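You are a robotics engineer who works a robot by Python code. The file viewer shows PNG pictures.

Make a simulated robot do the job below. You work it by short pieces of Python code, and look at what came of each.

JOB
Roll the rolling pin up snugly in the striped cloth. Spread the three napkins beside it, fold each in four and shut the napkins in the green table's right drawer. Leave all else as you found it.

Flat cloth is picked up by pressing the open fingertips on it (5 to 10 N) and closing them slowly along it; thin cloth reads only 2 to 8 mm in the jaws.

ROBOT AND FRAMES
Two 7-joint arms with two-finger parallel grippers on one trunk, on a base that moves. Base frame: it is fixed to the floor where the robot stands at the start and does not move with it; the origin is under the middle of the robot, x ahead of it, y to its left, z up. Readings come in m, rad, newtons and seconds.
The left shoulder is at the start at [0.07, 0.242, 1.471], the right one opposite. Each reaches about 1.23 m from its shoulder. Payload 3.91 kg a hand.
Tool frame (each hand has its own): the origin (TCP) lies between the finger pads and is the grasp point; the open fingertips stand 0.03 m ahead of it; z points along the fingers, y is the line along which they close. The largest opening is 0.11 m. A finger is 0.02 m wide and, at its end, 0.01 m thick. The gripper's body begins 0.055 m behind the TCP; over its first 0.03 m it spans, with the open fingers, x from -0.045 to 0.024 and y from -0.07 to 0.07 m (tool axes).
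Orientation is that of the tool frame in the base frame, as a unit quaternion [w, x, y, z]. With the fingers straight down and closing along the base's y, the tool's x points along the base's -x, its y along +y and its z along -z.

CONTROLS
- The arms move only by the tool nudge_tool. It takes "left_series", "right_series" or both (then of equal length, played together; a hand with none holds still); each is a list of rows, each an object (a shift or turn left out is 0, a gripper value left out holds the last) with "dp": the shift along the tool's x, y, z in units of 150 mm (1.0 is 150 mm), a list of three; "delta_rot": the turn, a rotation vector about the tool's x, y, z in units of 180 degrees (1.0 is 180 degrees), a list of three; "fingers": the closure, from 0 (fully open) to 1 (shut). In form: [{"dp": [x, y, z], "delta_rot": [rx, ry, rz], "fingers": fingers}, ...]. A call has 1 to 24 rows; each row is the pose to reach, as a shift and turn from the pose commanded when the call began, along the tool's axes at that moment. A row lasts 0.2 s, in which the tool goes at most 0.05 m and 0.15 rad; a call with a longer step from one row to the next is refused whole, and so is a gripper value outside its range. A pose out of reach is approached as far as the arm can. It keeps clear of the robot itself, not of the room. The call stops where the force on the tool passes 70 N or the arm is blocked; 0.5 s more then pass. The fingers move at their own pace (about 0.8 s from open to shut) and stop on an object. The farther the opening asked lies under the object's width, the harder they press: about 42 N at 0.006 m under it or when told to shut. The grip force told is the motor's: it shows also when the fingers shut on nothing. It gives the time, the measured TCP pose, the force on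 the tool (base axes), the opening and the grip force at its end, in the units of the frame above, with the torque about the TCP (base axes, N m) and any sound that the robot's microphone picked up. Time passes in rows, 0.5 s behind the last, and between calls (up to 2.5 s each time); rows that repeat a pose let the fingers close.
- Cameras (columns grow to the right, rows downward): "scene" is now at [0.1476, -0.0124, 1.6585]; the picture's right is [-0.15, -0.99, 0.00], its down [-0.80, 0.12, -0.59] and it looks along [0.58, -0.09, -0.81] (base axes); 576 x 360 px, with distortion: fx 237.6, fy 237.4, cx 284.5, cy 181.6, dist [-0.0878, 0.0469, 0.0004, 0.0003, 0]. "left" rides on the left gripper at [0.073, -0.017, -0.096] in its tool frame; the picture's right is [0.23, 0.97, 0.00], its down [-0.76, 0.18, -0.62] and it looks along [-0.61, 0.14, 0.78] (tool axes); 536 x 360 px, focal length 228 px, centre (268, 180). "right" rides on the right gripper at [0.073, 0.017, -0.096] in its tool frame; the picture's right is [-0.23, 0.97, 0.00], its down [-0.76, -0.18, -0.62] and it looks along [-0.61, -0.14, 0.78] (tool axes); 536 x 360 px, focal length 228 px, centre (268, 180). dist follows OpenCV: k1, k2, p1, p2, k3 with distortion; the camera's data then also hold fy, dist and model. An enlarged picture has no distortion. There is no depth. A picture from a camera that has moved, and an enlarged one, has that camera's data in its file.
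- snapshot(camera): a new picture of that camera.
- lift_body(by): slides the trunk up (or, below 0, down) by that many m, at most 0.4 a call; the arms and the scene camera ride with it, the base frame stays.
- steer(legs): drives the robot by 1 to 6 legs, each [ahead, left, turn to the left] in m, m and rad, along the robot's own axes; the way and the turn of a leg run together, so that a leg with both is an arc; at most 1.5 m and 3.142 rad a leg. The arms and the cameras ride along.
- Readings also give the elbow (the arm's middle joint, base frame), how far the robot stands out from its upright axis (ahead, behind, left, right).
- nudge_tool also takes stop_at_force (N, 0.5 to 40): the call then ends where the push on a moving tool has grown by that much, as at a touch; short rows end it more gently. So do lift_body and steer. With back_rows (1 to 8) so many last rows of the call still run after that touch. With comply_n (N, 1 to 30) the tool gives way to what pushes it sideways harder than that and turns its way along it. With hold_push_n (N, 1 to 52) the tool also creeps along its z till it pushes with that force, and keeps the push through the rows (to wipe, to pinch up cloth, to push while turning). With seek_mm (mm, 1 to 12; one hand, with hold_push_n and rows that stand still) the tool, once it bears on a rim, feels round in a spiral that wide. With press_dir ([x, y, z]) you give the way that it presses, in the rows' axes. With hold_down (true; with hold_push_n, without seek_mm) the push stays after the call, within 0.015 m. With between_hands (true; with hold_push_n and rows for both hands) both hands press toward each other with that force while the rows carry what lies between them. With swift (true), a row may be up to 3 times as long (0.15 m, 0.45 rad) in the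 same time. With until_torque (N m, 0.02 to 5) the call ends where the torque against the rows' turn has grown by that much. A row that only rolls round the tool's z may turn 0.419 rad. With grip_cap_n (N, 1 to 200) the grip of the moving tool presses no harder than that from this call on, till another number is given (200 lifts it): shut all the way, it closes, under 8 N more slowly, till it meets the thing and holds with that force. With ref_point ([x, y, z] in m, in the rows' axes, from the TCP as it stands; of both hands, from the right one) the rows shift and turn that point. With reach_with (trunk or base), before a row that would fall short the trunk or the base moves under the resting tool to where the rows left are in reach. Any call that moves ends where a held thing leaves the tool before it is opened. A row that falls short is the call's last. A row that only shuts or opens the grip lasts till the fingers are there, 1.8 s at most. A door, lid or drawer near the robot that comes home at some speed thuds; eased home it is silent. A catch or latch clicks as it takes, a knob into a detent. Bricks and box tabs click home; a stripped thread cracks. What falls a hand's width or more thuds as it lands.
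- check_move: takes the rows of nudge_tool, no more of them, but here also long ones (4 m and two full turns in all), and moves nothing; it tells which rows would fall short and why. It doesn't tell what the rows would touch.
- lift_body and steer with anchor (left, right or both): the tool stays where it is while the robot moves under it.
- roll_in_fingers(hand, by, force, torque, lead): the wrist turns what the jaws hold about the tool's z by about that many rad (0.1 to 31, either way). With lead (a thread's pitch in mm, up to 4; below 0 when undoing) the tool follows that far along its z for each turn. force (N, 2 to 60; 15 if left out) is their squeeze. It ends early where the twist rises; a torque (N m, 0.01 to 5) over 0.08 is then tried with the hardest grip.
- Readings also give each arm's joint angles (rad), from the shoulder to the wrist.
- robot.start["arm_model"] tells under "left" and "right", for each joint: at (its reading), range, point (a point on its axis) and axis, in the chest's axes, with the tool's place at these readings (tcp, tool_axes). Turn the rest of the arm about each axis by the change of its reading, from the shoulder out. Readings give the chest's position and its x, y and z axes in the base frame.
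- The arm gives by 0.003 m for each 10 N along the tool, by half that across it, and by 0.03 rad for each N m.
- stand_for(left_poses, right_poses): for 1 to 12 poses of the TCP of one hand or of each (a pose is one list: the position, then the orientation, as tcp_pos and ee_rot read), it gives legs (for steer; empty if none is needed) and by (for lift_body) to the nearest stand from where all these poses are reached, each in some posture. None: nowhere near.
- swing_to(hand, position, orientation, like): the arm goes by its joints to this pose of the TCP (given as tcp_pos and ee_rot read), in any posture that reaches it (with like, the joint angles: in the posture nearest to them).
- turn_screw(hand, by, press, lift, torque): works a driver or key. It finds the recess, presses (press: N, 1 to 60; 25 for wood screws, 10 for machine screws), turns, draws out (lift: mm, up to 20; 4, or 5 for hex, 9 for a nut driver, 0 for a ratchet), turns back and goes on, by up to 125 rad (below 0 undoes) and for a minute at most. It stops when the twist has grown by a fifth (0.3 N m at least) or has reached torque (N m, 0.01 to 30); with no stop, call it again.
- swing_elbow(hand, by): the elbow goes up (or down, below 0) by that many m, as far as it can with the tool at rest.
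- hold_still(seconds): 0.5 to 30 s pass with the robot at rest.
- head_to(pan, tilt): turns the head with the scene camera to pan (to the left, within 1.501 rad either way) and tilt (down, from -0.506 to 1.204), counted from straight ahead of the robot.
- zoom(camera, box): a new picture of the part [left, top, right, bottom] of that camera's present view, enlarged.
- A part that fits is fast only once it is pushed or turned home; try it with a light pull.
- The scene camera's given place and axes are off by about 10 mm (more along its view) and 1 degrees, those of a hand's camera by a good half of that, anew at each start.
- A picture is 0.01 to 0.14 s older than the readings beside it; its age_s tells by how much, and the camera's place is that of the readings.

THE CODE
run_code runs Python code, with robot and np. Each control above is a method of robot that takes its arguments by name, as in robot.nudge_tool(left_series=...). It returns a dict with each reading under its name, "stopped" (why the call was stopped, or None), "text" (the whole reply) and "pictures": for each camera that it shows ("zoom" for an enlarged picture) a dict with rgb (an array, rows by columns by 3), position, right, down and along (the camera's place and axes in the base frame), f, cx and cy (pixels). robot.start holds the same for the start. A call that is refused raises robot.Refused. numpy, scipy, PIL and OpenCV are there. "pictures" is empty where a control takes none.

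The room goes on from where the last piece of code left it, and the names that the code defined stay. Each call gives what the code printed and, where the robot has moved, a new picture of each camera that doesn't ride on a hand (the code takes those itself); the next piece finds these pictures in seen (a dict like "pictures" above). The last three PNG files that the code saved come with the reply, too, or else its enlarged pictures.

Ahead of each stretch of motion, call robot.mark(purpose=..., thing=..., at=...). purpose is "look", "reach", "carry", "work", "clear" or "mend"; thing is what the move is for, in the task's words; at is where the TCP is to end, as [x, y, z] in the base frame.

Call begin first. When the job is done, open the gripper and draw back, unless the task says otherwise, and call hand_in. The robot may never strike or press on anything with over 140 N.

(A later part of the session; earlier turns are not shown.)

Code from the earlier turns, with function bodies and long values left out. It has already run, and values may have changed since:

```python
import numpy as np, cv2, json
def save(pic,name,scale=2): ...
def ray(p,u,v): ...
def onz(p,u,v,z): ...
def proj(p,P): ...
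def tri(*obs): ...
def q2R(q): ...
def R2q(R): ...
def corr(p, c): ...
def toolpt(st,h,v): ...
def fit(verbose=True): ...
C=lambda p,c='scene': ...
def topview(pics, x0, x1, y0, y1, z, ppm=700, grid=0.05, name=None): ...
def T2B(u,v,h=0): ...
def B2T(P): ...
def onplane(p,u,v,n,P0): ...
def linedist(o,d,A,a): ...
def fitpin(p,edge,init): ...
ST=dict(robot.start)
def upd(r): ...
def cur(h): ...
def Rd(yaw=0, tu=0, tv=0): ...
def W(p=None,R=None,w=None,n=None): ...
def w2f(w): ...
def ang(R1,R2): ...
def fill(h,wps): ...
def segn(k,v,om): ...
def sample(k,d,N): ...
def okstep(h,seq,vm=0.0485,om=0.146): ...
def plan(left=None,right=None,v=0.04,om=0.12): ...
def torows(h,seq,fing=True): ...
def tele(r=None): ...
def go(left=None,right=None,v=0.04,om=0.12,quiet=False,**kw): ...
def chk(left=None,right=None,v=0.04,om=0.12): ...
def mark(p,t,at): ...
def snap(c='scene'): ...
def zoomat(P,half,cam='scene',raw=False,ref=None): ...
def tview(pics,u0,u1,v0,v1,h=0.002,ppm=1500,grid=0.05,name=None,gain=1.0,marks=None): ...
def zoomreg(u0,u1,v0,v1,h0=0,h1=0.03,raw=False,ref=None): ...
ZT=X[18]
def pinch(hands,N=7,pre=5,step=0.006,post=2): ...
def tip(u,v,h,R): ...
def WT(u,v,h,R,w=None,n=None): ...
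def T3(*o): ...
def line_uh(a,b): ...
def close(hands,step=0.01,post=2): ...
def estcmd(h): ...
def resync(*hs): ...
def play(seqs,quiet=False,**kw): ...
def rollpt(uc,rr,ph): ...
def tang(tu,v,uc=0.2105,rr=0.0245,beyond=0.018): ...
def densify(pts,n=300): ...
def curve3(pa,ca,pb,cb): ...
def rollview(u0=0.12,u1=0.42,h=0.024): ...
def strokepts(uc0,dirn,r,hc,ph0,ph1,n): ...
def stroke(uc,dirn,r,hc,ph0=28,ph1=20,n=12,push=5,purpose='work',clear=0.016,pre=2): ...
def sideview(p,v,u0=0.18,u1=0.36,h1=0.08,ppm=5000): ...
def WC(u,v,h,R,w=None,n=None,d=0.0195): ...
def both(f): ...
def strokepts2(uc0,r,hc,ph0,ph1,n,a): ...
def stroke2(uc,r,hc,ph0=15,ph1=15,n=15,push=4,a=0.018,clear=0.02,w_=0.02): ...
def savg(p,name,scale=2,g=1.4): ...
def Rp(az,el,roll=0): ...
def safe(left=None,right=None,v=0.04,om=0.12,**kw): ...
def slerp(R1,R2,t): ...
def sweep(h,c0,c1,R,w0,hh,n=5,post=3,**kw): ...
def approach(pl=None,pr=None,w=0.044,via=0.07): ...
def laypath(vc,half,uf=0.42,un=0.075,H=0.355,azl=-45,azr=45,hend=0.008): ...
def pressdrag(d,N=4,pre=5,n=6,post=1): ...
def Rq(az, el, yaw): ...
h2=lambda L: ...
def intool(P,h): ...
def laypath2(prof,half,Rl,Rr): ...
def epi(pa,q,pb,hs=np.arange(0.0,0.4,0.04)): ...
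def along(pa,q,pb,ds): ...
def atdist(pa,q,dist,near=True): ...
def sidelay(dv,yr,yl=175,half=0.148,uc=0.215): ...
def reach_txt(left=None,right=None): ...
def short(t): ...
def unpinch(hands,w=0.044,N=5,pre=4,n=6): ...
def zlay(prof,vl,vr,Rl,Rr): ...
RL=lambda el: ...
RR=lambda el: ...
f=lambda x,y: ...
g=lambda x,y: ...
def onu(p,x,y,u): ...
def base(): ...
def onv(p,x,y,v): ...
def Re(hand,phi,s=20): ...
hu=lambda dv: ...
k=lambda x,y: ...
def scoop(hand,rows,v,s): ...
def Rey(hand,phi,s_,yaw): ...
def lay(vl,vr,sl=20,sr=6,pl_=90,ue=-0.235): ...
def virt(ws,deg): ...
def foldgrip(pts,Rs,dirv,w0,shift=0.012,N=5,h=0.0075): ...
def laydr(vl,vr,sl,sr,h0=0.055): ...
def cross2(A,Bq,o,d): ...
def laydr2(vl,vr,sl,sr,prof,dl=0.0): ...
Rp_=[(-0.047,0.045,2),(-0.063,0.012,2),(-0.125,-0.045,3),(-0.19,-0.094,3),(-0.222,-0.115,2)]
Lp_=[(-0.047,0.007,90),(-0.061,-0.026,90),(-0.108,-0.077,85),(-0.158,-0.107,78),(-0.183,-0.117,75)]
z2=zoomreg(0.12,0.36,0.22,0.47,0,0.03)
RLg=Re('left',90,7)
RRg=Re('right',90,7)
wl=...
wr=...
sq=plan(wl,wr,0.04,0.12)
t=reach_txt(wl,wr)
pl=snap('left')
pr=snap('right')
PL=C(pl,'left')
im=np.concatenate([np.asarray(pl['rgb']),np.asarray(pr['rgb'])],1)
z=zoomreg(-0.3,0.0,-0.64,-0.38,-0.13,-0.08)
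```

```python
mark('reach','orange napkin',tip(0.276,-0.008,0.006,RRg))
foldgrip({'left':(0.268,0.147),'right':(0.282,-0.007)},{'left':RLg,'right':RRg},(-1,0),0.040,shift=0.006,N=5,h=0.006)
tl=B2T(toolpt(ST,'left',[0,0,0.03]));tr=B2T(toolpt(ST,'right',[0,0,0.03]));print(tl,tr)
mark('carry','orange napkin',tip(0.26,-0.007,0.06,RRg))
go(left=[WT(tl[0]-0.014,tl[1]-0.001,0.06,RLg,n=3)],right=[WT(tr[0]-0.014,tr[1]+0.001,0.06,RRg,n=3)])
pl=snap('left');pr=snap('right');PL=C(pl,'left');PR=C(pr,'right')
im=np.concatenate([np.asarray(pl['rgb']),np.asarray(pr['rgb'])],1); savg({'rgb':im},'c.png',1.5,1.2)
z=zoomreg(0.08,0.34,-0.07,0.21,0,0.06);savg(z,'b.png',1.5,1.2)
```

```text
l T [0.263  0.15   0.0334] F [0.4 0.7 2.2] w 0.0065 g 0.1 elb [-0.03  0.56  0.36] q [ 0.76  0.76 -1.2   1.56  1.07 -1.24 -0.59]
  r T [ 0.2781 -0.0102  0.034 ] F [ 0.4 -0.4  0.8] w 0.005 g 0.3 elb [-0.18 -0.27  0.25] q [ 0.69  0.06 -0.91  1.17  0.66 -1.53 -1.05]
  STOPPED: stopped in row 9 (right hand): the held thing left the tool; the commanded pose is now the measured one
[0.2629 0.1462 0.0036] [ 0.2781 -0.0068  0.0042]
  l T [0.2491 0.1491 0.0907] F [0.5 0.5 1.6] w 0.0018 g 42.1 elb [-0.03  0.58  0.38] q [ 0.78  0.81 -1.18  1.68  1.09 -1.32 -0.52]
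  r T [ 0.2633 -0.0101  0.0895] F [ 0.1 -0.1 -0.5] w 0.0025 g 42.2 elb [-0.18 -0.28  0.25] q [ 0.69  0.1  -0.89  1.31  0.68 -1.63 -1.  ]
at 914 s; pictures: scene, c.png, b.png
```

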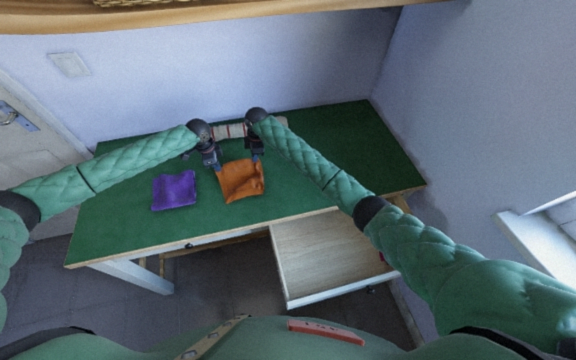

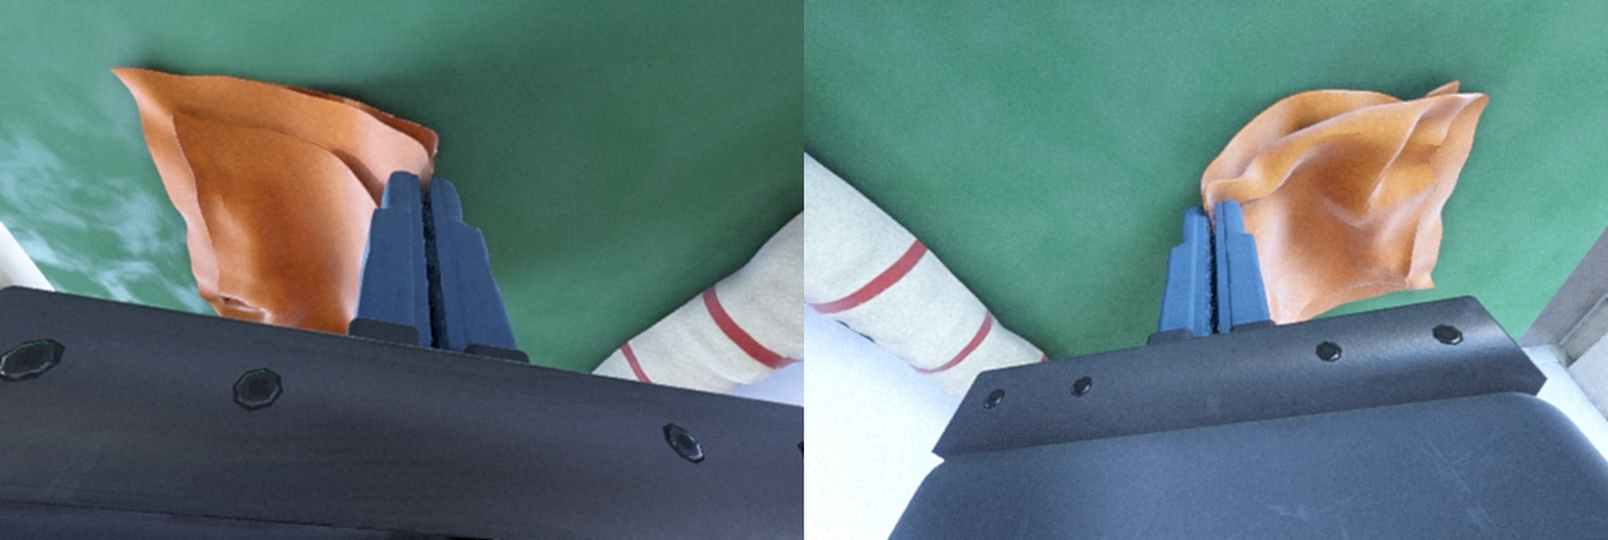

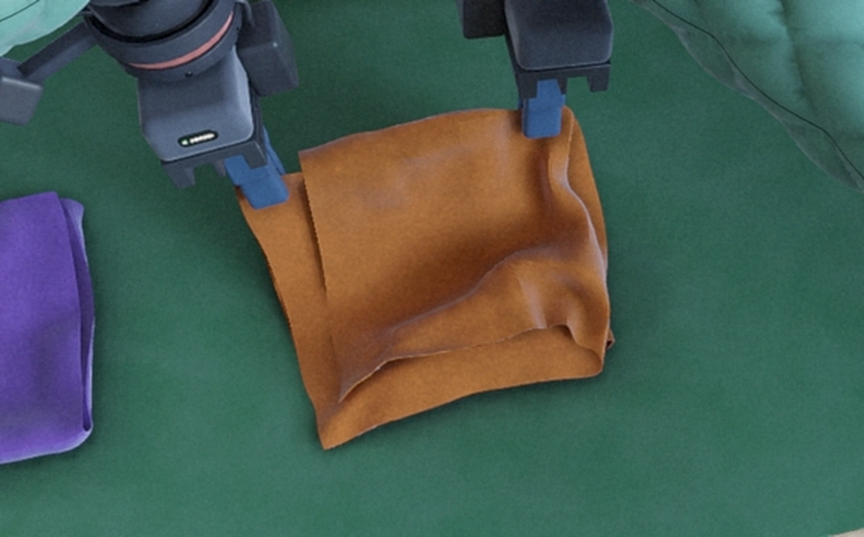

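```python
RLg=Re('left',90,10);RRg=Re('right',90,7)
path=[(0.21,0.0,0.145,3),(0.16,-0.04,0.198,2),(0.02,-0.25,0.20,7),(-0.045,-0.372,0.19,4),(-0.05,-0.377,0.12,2)]
wl=[WT(u-(0.01 if i==0 else 0),0.1455+dv,h,RLg,n=n) for i,(u,dv,h,n) in enumerate(path)]
wr=[WT(u,-0.0065+dv,h,RRg,n=n) for u,dv,h,n in path]
mark('carry','orange napkin',wr[-1]['p'])
safe(left=wl,right=wr)
pl=snap('left');pr=snap('right');PL=C(pl,'left');PR=C(pr,'right')
im=np.concatenate([np.asarray(pl['rgb']),np.asarray(pr['rgb'])],1); savg({'rgb':im},'c.png',1.5,1.2)
z=zoomreg(-0.28,0.0,-0.63,-0.18,-0.13,0.12);savg(z,'b.png',2,1.4)
```

```text
l T [-0.0495 -0.2253  0.1499] F [0.2 0.7 1.8] w 0.0018 g 41.9 elb [-0.01  0.31  0.28] q [ 0.79  0.27 -1.37  1.88  0.8  -1.56  0.15]
  r T [-0.0501 -0.3876  0.1468] F [ 0.1  0.1 -0.1] w 0.0025 g 41.5 elb [-0.5  -0.64  0.37] q [ 0.38  1.01 -0.76  2.04  1.07 -1.48 -1.04]
at 919 s; pictures: scene, c.png, b.png
```

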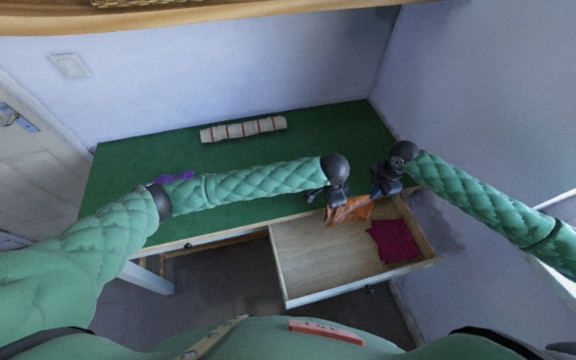

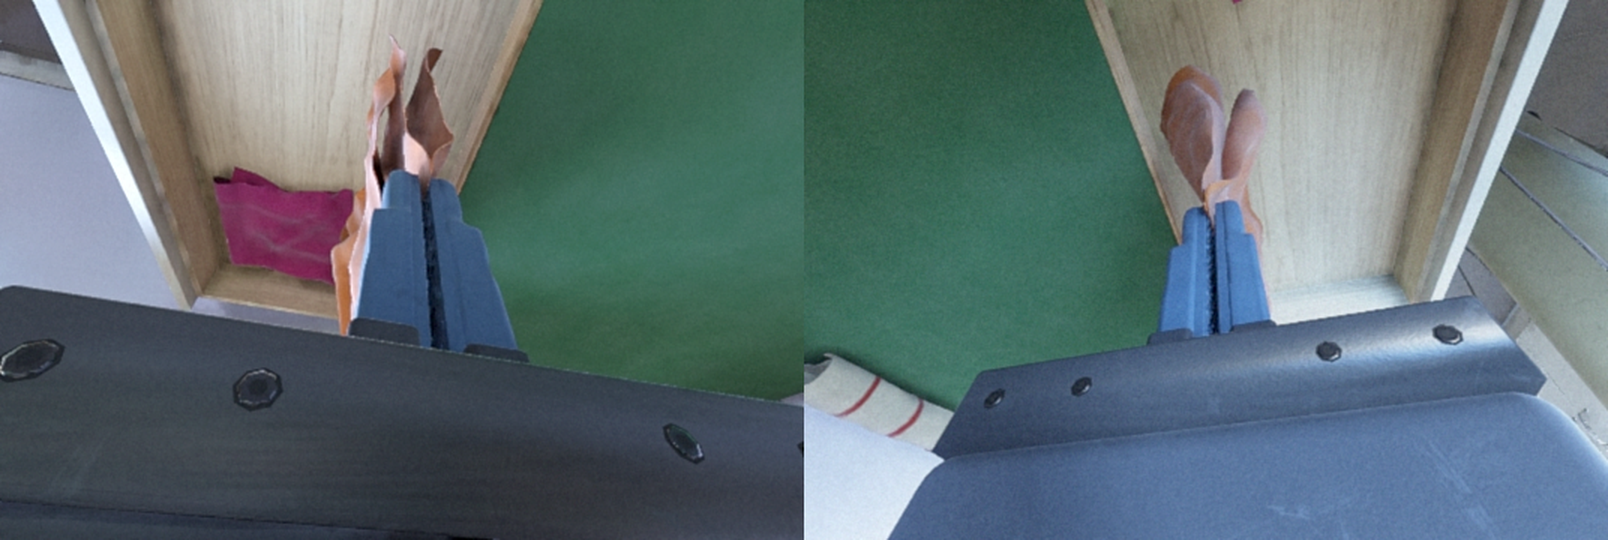

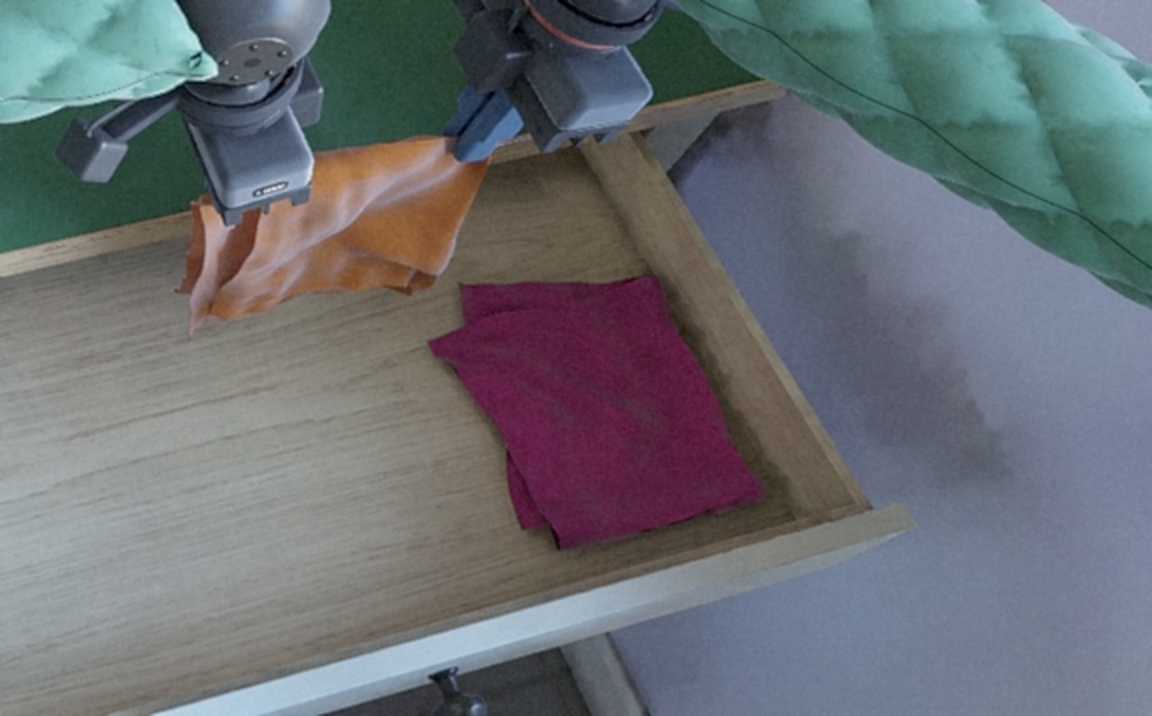

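```python
print(T3((z,*k(189,338)),(PL,*f(391,35))),T3((z,*k(177,291)),(PL,*f(441,50))),T3((z,*k(435,275)),(PR,*g(1247,90))))
for xy in((428,342),(460,284),(520,529),(762,497),(655,276)): print('mag',np.round(B2T(onz(z,*k(*xy),ZT-0.124)),3))
prof=[(-0.045,0.052,90,3),(-0.064,0.016,90,2),(-0.135,-0.044,90,4),(-0.20,-0.094,93,3),(-0.23,-0.116,96,2)]
wl=[WT(u,-0.2315,h,Re('left',p,9),n=n) for u,h,p,n in prof];wr=[WT(u,-0.3835,h,Re('right',p,7),n=n) for u,h,p,n in prof]
mark('carry','orange napkin',wr[-1]['p'])
safe(left=wl,right=wr)
pl=snap('left');pr=snap('right');PL=C(pl,'left');PR=C(pr,'right')
im=np.concatenate([np.asarray(pl['rgb']),np.asarray(pr['rgb'])],1); savg({'rgb':im},'c.png',1.5,1.2)
z=zoomreg(-0.28,0.0,-0.63,-0.18,-0.13,-0.08);savg(z,'b.png',2,1.4)
```

```text
(array([-0.0719, -0.2241, -0.0388]), [0.0001, 0.0001]) (array([-0.0384, -0.2253, -0.0358]), [0.0016, 0.0016]) (array([-0.0802, -0.3912, -0.0074]), [0.0007, 0.0007])
mag [-0.088 -0.421 -0.124]
mag [-0.05  -0.465 -0.124]
mag [-0.229 -0.423 -0.124]
mag [-0.251 -0.598 -0.124]
mag [-0.081 -0.613 -0.124]
  l T [-0.2262 -0.226  -0.0874] F [0.4 0.4 1.7] w 0.0018 g 41.7 elb [-0.13  0.3   0.18] q [ 0.51  0.19 -1.57  1.65  0.58 -1.3   0.19]
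  r T [-0.2274 -0.386  -0.0861] F [0.6 0.2 1.8] w 0.0025 g 42.3 elb [-0.6  -0.61  0.35] q [ 0.05  1.02 -0.88  1.89  0.87 -1.15 -1.09]
at 923 s; pictures: scene, c.png, b.png
```

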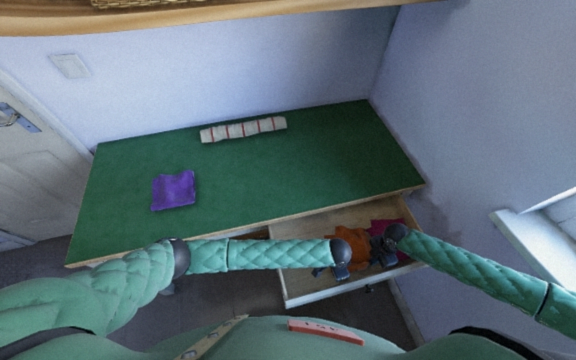

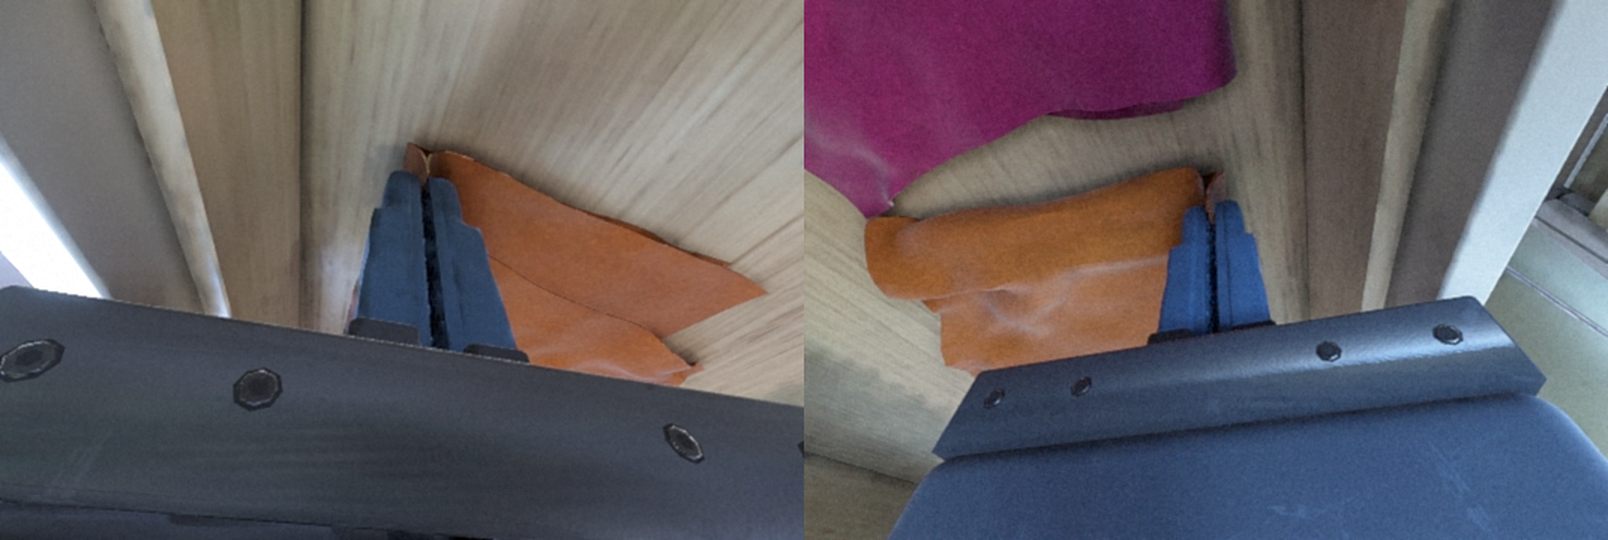

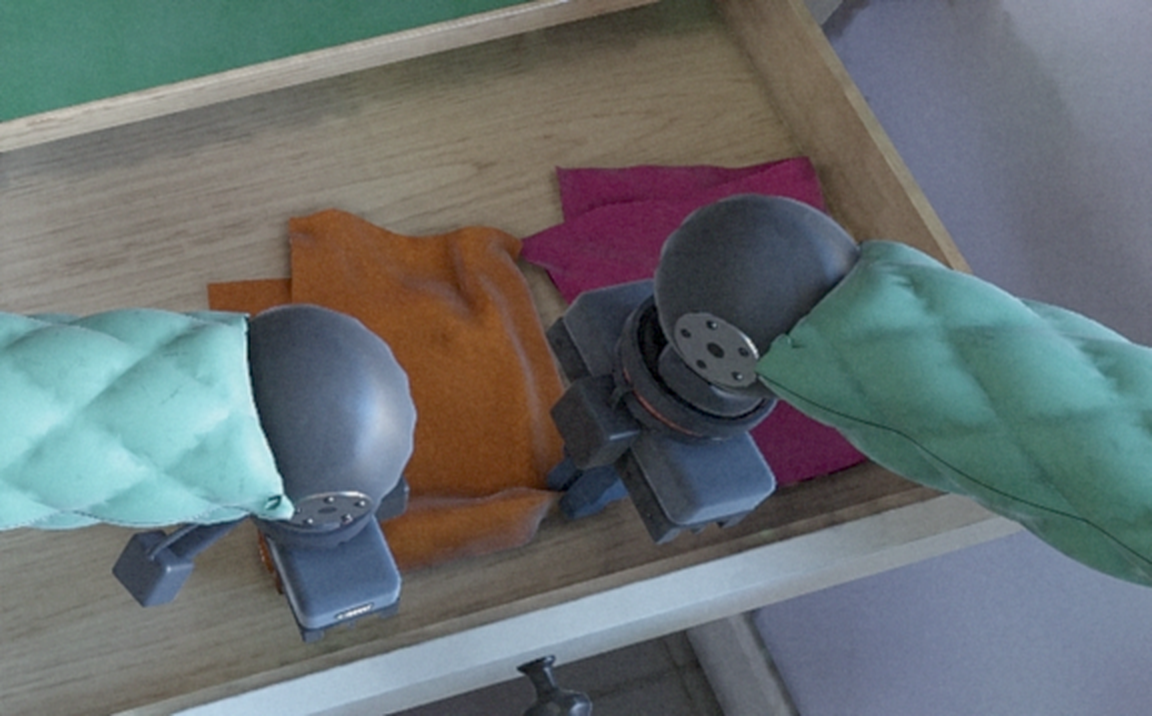

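```python
RLg=Re('left',90,7);RRg=Re('right',90,9)
wl=[WT(-0.229,-0.2315,-0.116,Re('left',96,9),w=0.02,n=3),WT(-0.233,-0.23,-0.088,Re('left',96,9),w=0.024,n=2),WT(-0.22,-0.21,-0.02,Re('left',94,9),w=0.03,n=2),WT(-0.10,0.0,0.10,Re('left',90,9),w=0.043,n=7),WT(0.12,0.385,0.11,RLg,n=12),WT(0.160,0.424,0.045,RLg,n=3)]
wr=[WT(-0.229,-0.3835,-0.116,Re('right',96,7),w=0.02,n=3),WT(-0.233,-0.382,-0.088,Re('right',96,7),w=0.024,n=2),WT(-0.22,-0.365,-0.02,Re('right',94,7),w=0.03,n=2),WT(-0.10,-0.155,0.10,Re('right',90,8),w=0.043,n=7),WT(0.118,0.237,0.11,RRg,n=12),WT(0.1575,0.279,0.045,RRg,n=3)]
mark('clear','orange napkin',wr[2]['p'])
sq=plan(wl,wr,0.04,0.12);print(len(sq['left']))
t=reach_txt(wl,wr);print(t)
assert 'every row is in reach' in t
play({h:s_[:7] for h,s_ in sq.items()},quiet=True)
mark('reach','purple napkin',wr[-1]['p'])
play({h:s_[7:] for h,s_ in sq.items()})
pl=snap('left');pr=snap('right');PL=C(pl,'left');PR=C(pr,'right')
im=np.concatenate([np.asarray(pl['rgb']),np.asarray(pr['rgb'])],1); savg({'rgb':im},'c.png',1.5,1.3)
tview([PL],0.10,0.23,0.36,0.49,h=0.01,ppm=4000,grid=0.02,name='a.png',gain=1.2,marks=[(0.16,0.424)])
z=zoomreg(-0.28,0.0,-0.63,-0.18,-0.13,-0.08);savg(z,'b.png',2,1.4)
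```

```text
31
every row is in reach
  l T [0.1593 0.4277 0.0765] F [0.4 0.8 1.7] w 0.0428 g 0.0 elb [-0.16  0.76  0.52] q [ 0.7   1.29 -1.3   1.84  1.24 -1.   -0.74]
  r T [0.1573 0.2738 0.0774] F [ 0.1  0.1 -0.1] w 0.0436 g 0.1 elb [-0.18 -0.14  0.24] q [ 0.64 -0.16 -1.13  1.29  0.61 -1.57 -0.67]
at 931 s; pictures: scene, c.png, a.png, b.png
```

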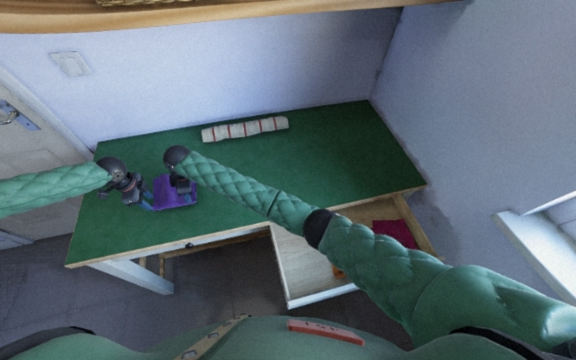

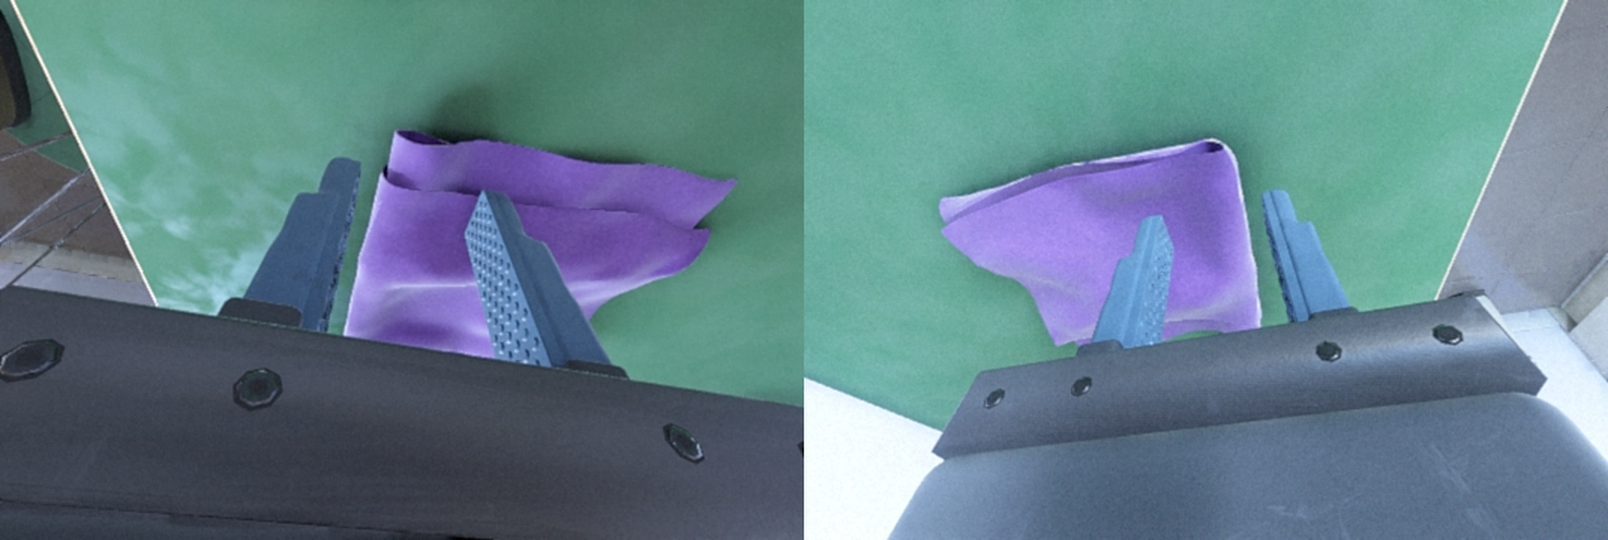

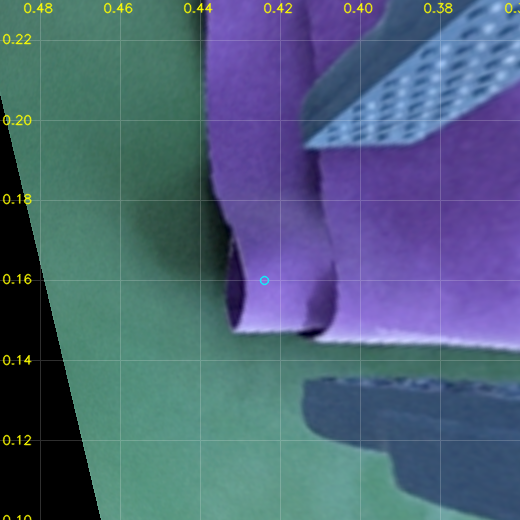

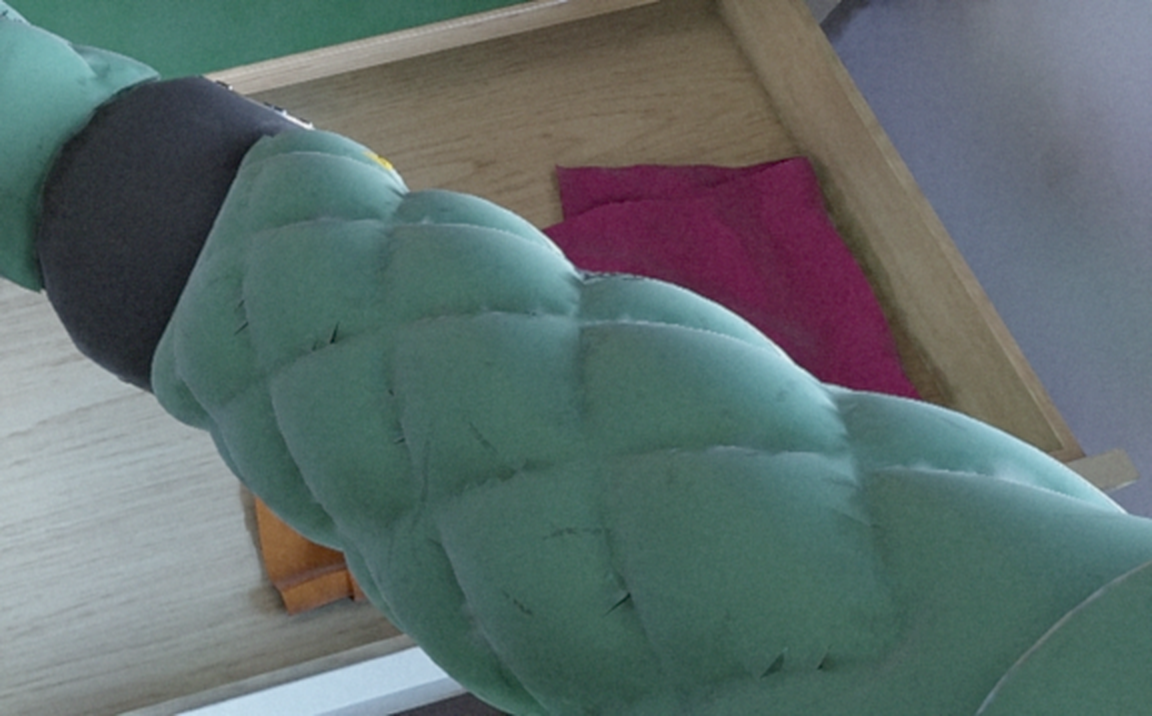

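```python
mark('reach','purple napkin',tip(0.164,0.279,0.006,RRg))
foldgrip({'left':(0.161,0.4215),'right':(0.1575,0.279)},{'left':RLg,'right':RRg},(1,0),0.043,shift=0.006,N=5,h=0.006)
tl=B2T(toolpt(ST,'left',[0,0,0.03]));tr=B2T(toolpt(ST,'right',[0,0,0.03]));print(tl,tr)
if min(ST['left_grasp_force'],ST['right_grasp_force'])<10: go(left=[W(w=0,n=3)],right=[W(w=0,n=3)])
mark('carry','purple napkin',tip(0.178,0.279,0.06,RRg))
go(left=[WT(tl[0]+0.014,tl[1]-0.001,0.06,RLg,n=3)],right=[WT(tr[0]+0.014,tr[1]+0.001,0.06,RRg,n=3)])
pl=snap('left');pr=snap('right');PL=C(pl,'left');PR=C(pr,'right')
im=np.concatenate([np.asarray(pl['rgb']),np.asarray(pr['rgb'])],1); savg({'rgb':im},'c.png',1.5,1.2)
zl=robot.zoom(camera='left',box=[200,20,440,180])['pictures']['zoom'];savg(zl,'a.png',1.5,1.3)
```

```text
l T [0.1666 0.4254 0.0329] F [-1.2  1.1  4.5] w 0.0022 g 42.3 elb [-0.15  0.75  0.49] q [ 0.67  1.23 -1.31  1.76  1.23 -0.96 -0.76]
  r T [0.1634 0.2763 0.0355] F [-1.4  2.8  4.7] w 0.0076 g 30.4 elb [-0.18 -0.13  0.24] q [ 0.63 -0.18 -1.14  1.2   0.6  -1.49 -0.71]
[0.1666 0.4216 0.0031] [0.1634 0.281  0.0059]
  l T [0.1807 0.4239 0.09  ] F [0.4 0.8 1.5] w 0.0022 g 42.1 elb [-0.15  0.75  0.51] q [ 0.71  1.27 -1.27  1.82  1.26 -1.04 -0.76]
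  r T [0.1778 0.2763 0.089 ] F [ 0.3  0.3 -0.2] w 0.0065 g 24.8 elb [-0.17 -0.13  0.25] q [ 0.67 -0.18 -1.12  1.25  0.62 -1.57 -0.69]
at 943 s; pictures: scene, c.png, a.png
```

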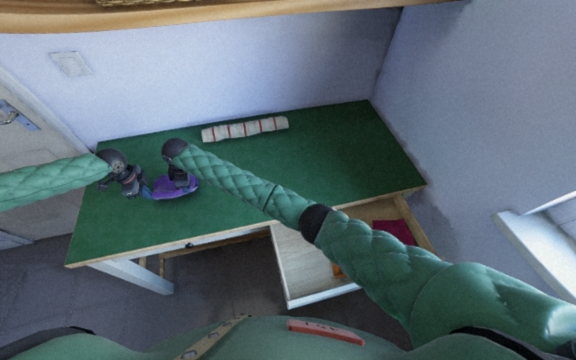

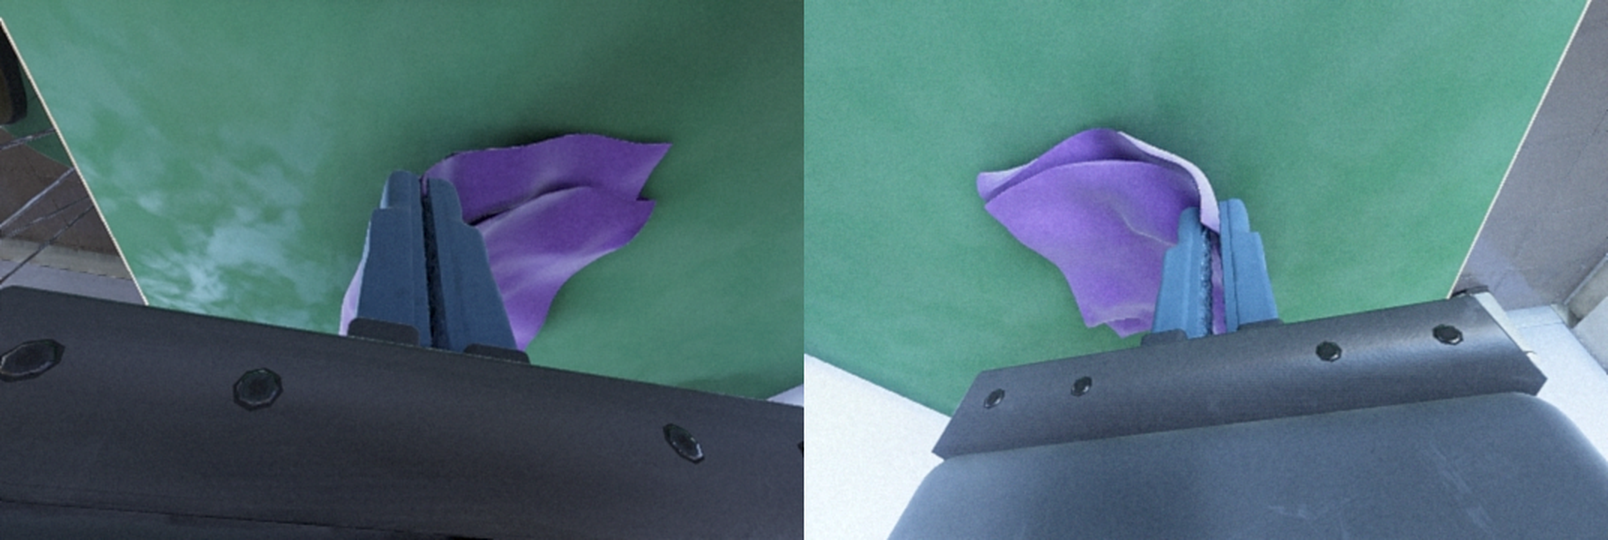

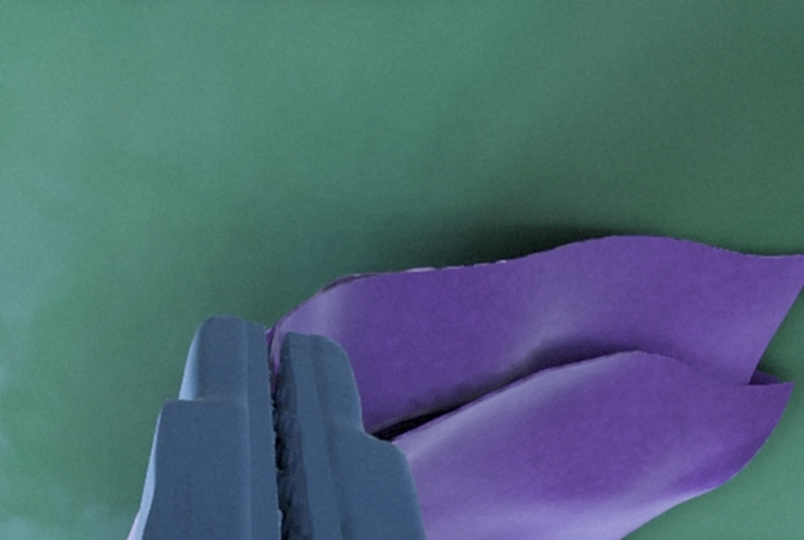

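```python
RLg=Re('left',90,8);RRg=Re('right',90,9)
path=[(0.20,-0.01,0.145,3),(0.17,-0.06,0.198,2),(0.02,-0.33,0.20,8),(-0.045,-0.46,0.19,4),(-0.05,-0.466,0.12,2)]
wl=[WT(u+0.002,0.4205+dv,h,RLg,n=n) for u,dv,h,n in path]
wr=[WT(u,0.2815+dv,h,RRg,n=n) for u,dv,h,n in path]
mark('carry','purple napkin',wr[-1]['p'])
safe(left=wl,right=wr)
pl=snap('left');pr=snap('right');PL=C(pl,'left');PR=C(pr,'right')
im=np.concatenate([np.asarray(pl['rgb']),np.asarray(pr['rgb'])],1); savg({'rgb':im},'c.png',1.5,1.2)
z=zoomreg(-0.28,0.0,-0.5,0.02,-0.13,0.12);savg(z,'b.png',2,1.4)
```

```text
l T [-0.0487 -0.0417  0.1477] F [0.3 0.8 1.8] w 0.0022 g 42.3 elb [-0.01  0.49  0.33] q [ 0.79  0.61 -1.42  2.15  0.84 -1.51  0.14]
  r T [-0.051  -0.1888  0.1493] F [ 0.1  0.1 -0.1] w 0.0065 g 25.0 elb [-0.41 -0.58  0.31] q [ 0.52  0.79 -1.03  2.15  0.94 -1.55 -0.71]
at 949 s; pictures: scene, c.png, b.png
```

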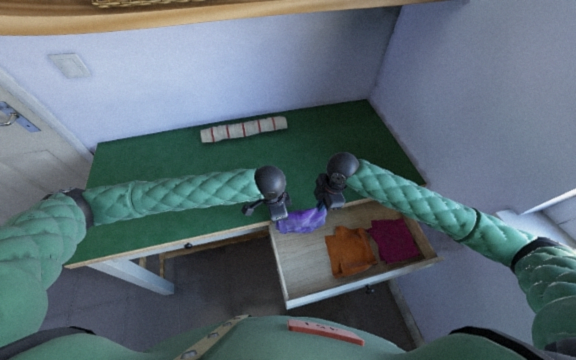

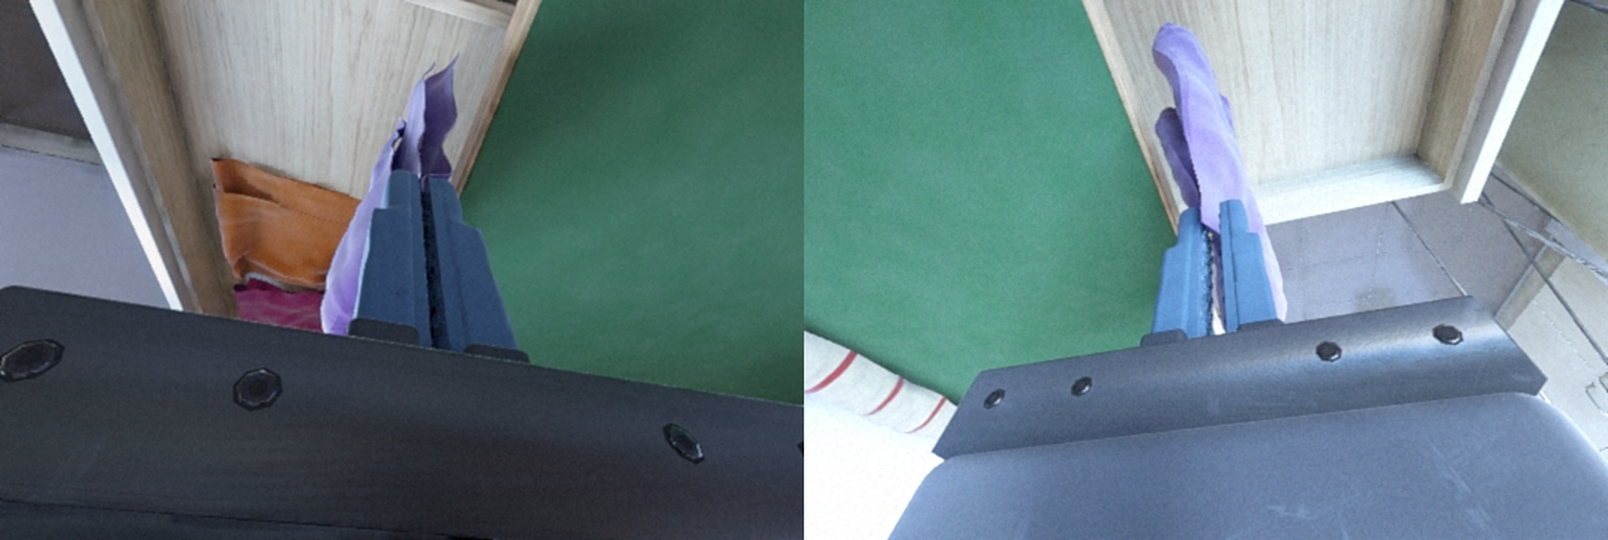

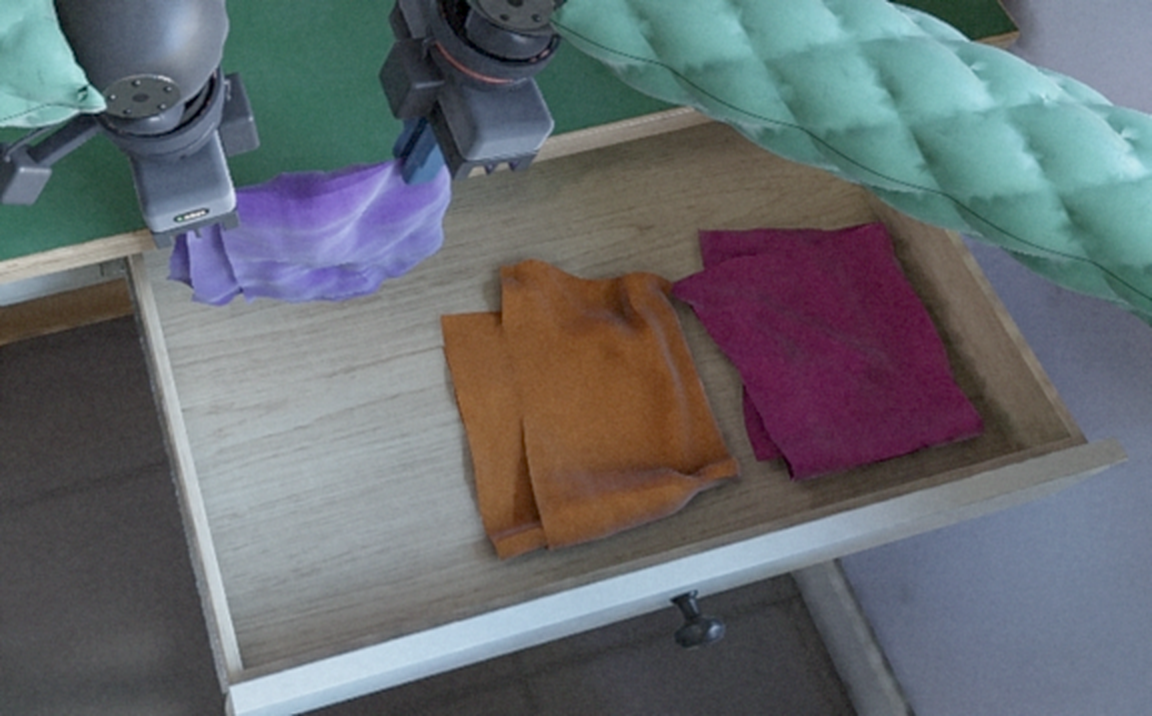

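```python
print(T3((z,*k(168,278)),(PL,*f(458,55))),T3((z,*k(192,299)),(PL,*f(434,64))))
print('right lobe',T3((z,*k(441,245)),(PR,*g(1168,24))),'rear',T3((z,*k(400,278)),(PR,*g(1168,108))))
for xy in((442,316),(498,559),(502,268),(738,470)): print('orange',np.round(B2T(onz(z,*k(*xy),ZT-0.126)),3))
print('left wall top inner',np.round(B2T(onz(z,*k(138,256),ZT-0.066)),3),np.round(B2T(onz(z,*k(236,670),ZT-0.066)),3))
```

```text
(array([-0.0285, -0.03  , -0.0224]), [0.0001, 0.0001]) (array([-0.0391, -0.0445, -0.0452]), [0.0004, 0.0004])
right lobe (array([-0.0404, -0.2298, -0.0405]), [0.0043, 0.0043]) rear (array([-0.0424, -0.1869, -0.0312]), [0.0222, 0.0222])
orange [-0.068 -0.238 -0.126]
orange [-0.246 -0.215 -0.126]
orange [-0.042 -0.298 -0.126]
orange [-0.232 -0.408 -0.126]
left wall top inner [ 0.012 -0.016 -0.066] [-0.276 -0.016 -0.066]
at 949 s; pictures: none, as the robot has not moved
```

```python
prof=[(-0.046,0.056,90,3),(-0.064,0.02,90,2),(-0.135,-0.042,90,4),(-0.20,-0.093,93,3),(-0.231,-0.116,96,2)]
wl=[WT(u,-0.045,h,Re('left',p,7),n=n) for u,h,p,n in prof];wr=[WT(u,-0.184,h,Re('right',p,9),n=n) for u,h,p,n in prof]
mark('carry','purple napkin',wr[-1]['p'])
safe(left=wl,right=wr)
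pl=snap('left');pr=snap('right');PL=C(pl,'left');PR=C(pr,'right')
im=np.concatenate([np.asarray(pl['rgb']),np.asarray(pr['rgb'])],1); savg({'rgb':im},'c.png',1.5,1.2)
z=zoomreg(-0.28,0.0,-0.5,0.02,-0.13,-0.05);savg(z,'b.png',2,1.4)
```

```text
l T [-0.2283 -0.0396 -0.0861] F [0.6 0.7 1.9] w 0.0022 g 41.6 elb [-0.13  0.46  0.22] q [ 0.49  0.51 -1.61  1.92  0.54 -1.27  0.2 ]
  r T [-0.2288 -0.1874 -0.0875] F [0.3 0.1 0.2] w 0.0061 g 23.7 elb [-0.53 -0.56  0.28] q [ 0.21  0.84 -1.18  1.98  0.7  -1.23 -0.76]
at 952 s; pictures: scene, c.png, b.png
```

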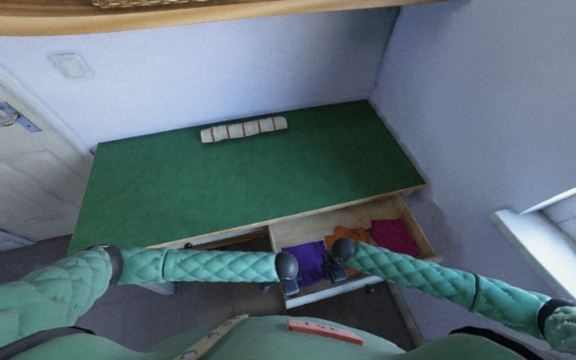

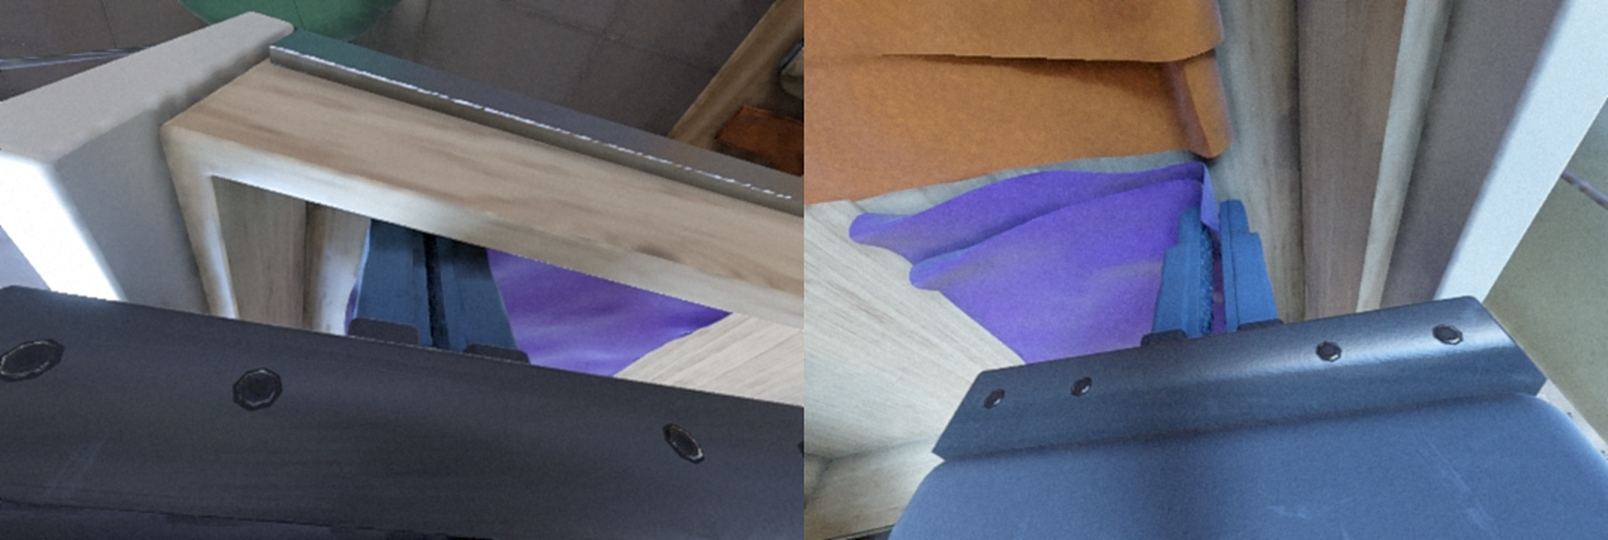

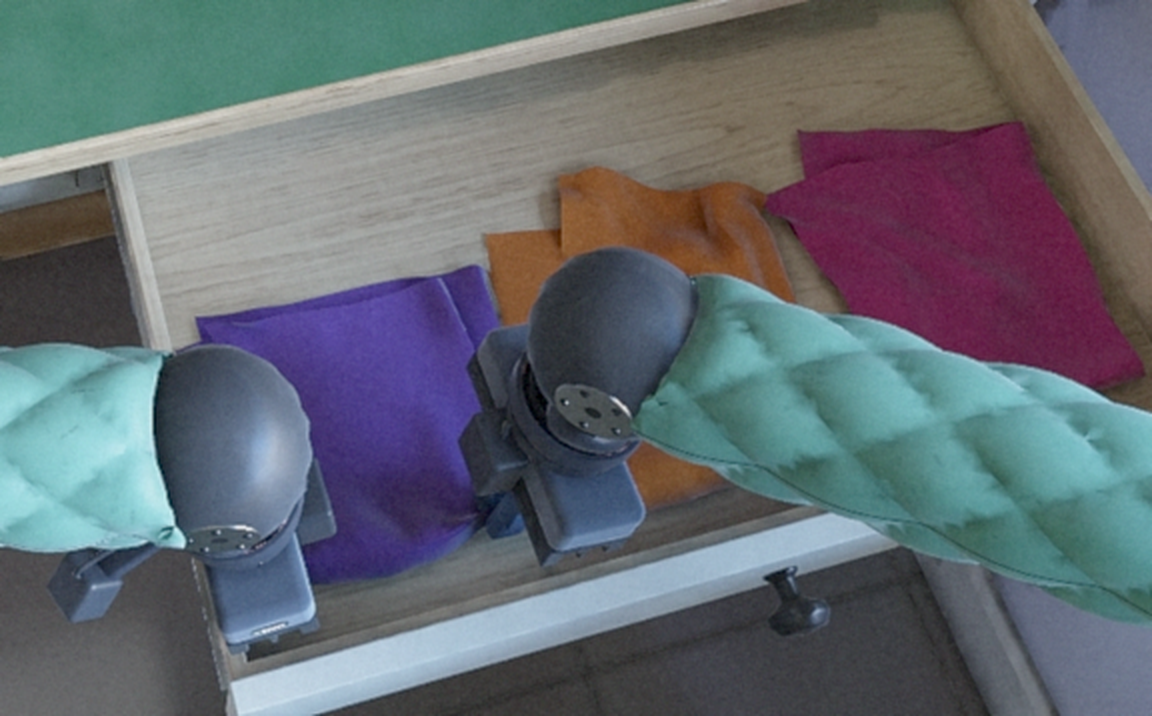

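```python
RK=Re('right',6,6)
wl=[WT(-0.23,-0.045,-0.116,Re('left',96,7),w=0.02,n=3),WT(-0.234,-0.045,-0.088,Re('left',96,7),w=0.024,n=2),WT(-0.22,-0.035,-0.01,Re('left',94,8),w=0.035,n=2),WT(-0.16,0.10,0.09,Re('left',88,12),w=0.06,n=5),WT(-0.12,0.24,0.13,Re('left',82,16),w=0.08,n=5),WT(-0.11,0.28,0.14,Re('left',80,17),w=0.09,n=4)]
wr=[WT(-0.23,-0.184,-0.116,Re('right',96,9),w=0.022,n=3),WT(-0.234,-0.185,-0.088,Re('right',96,9),w=0.026,n=2),WT(-0.235,-0.195,-0.01,Re('right',90,9),w=0.026,n=2),WT(-0.315,-0.285,0.025,Re('right',58,8),w=0.01,n=5),WT(-0.365,-0.322,-0.035,Re('right',26,7),w=0.0,n=5),WT(-0.352,-0.323,-0.095,RK,n=4)]
mark('clear','purple napkin',wr[2]['p'])
sq=plan(wl,wr,0.04,0.12);print(len(sq['left']))
t=reach_txt(wl,wr+[WT(0.01,-0.321,-0.096,RK)]);print(t)
assert 'every row is in reach' in reach_txt(wl,wr)
play({h:s_[:7] for h,s_ in sq.items()},quiet=True)
mark('reach','right drawer',wr[-1]['p'])
play({h:s_[7:] for h,s_ in sq.items()})
z=zoomreg(-0.36,0.02,-0.64,0.02,-0.13,-0.05);savg(z,'b.png',2,1.4)
tview([z],-0.30,0.02,-0.65,0.0,h=-0.124,ppm=2000,name='a.png',gain=1.5)
pr=snap('right');PR=C(pr,'right');savg(pr,'c.png',1.5,1.4)
```

```text
22
every row is in reach
  l T [-0.1144  0.288   0.1705] F [0.2 0.7 1.8] w 0.0911 g 0.0 elb [-0.21  0.8   0.56] q [ 0.56  1.42 -1.46  2.5   0.54 -0.9  -0.02]
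  r T [-0.3817 -0.3265 -0.0931] F [0.3 0.6 0. ] w 0.0 g 30.6 elb [-0.75 -0.55  0.34] q [-0.44  0.97 -0.95  1.68 -2.07 -1.03  1.06]
at 960 s; pictures: scene, b.png, a.png, c.png
```

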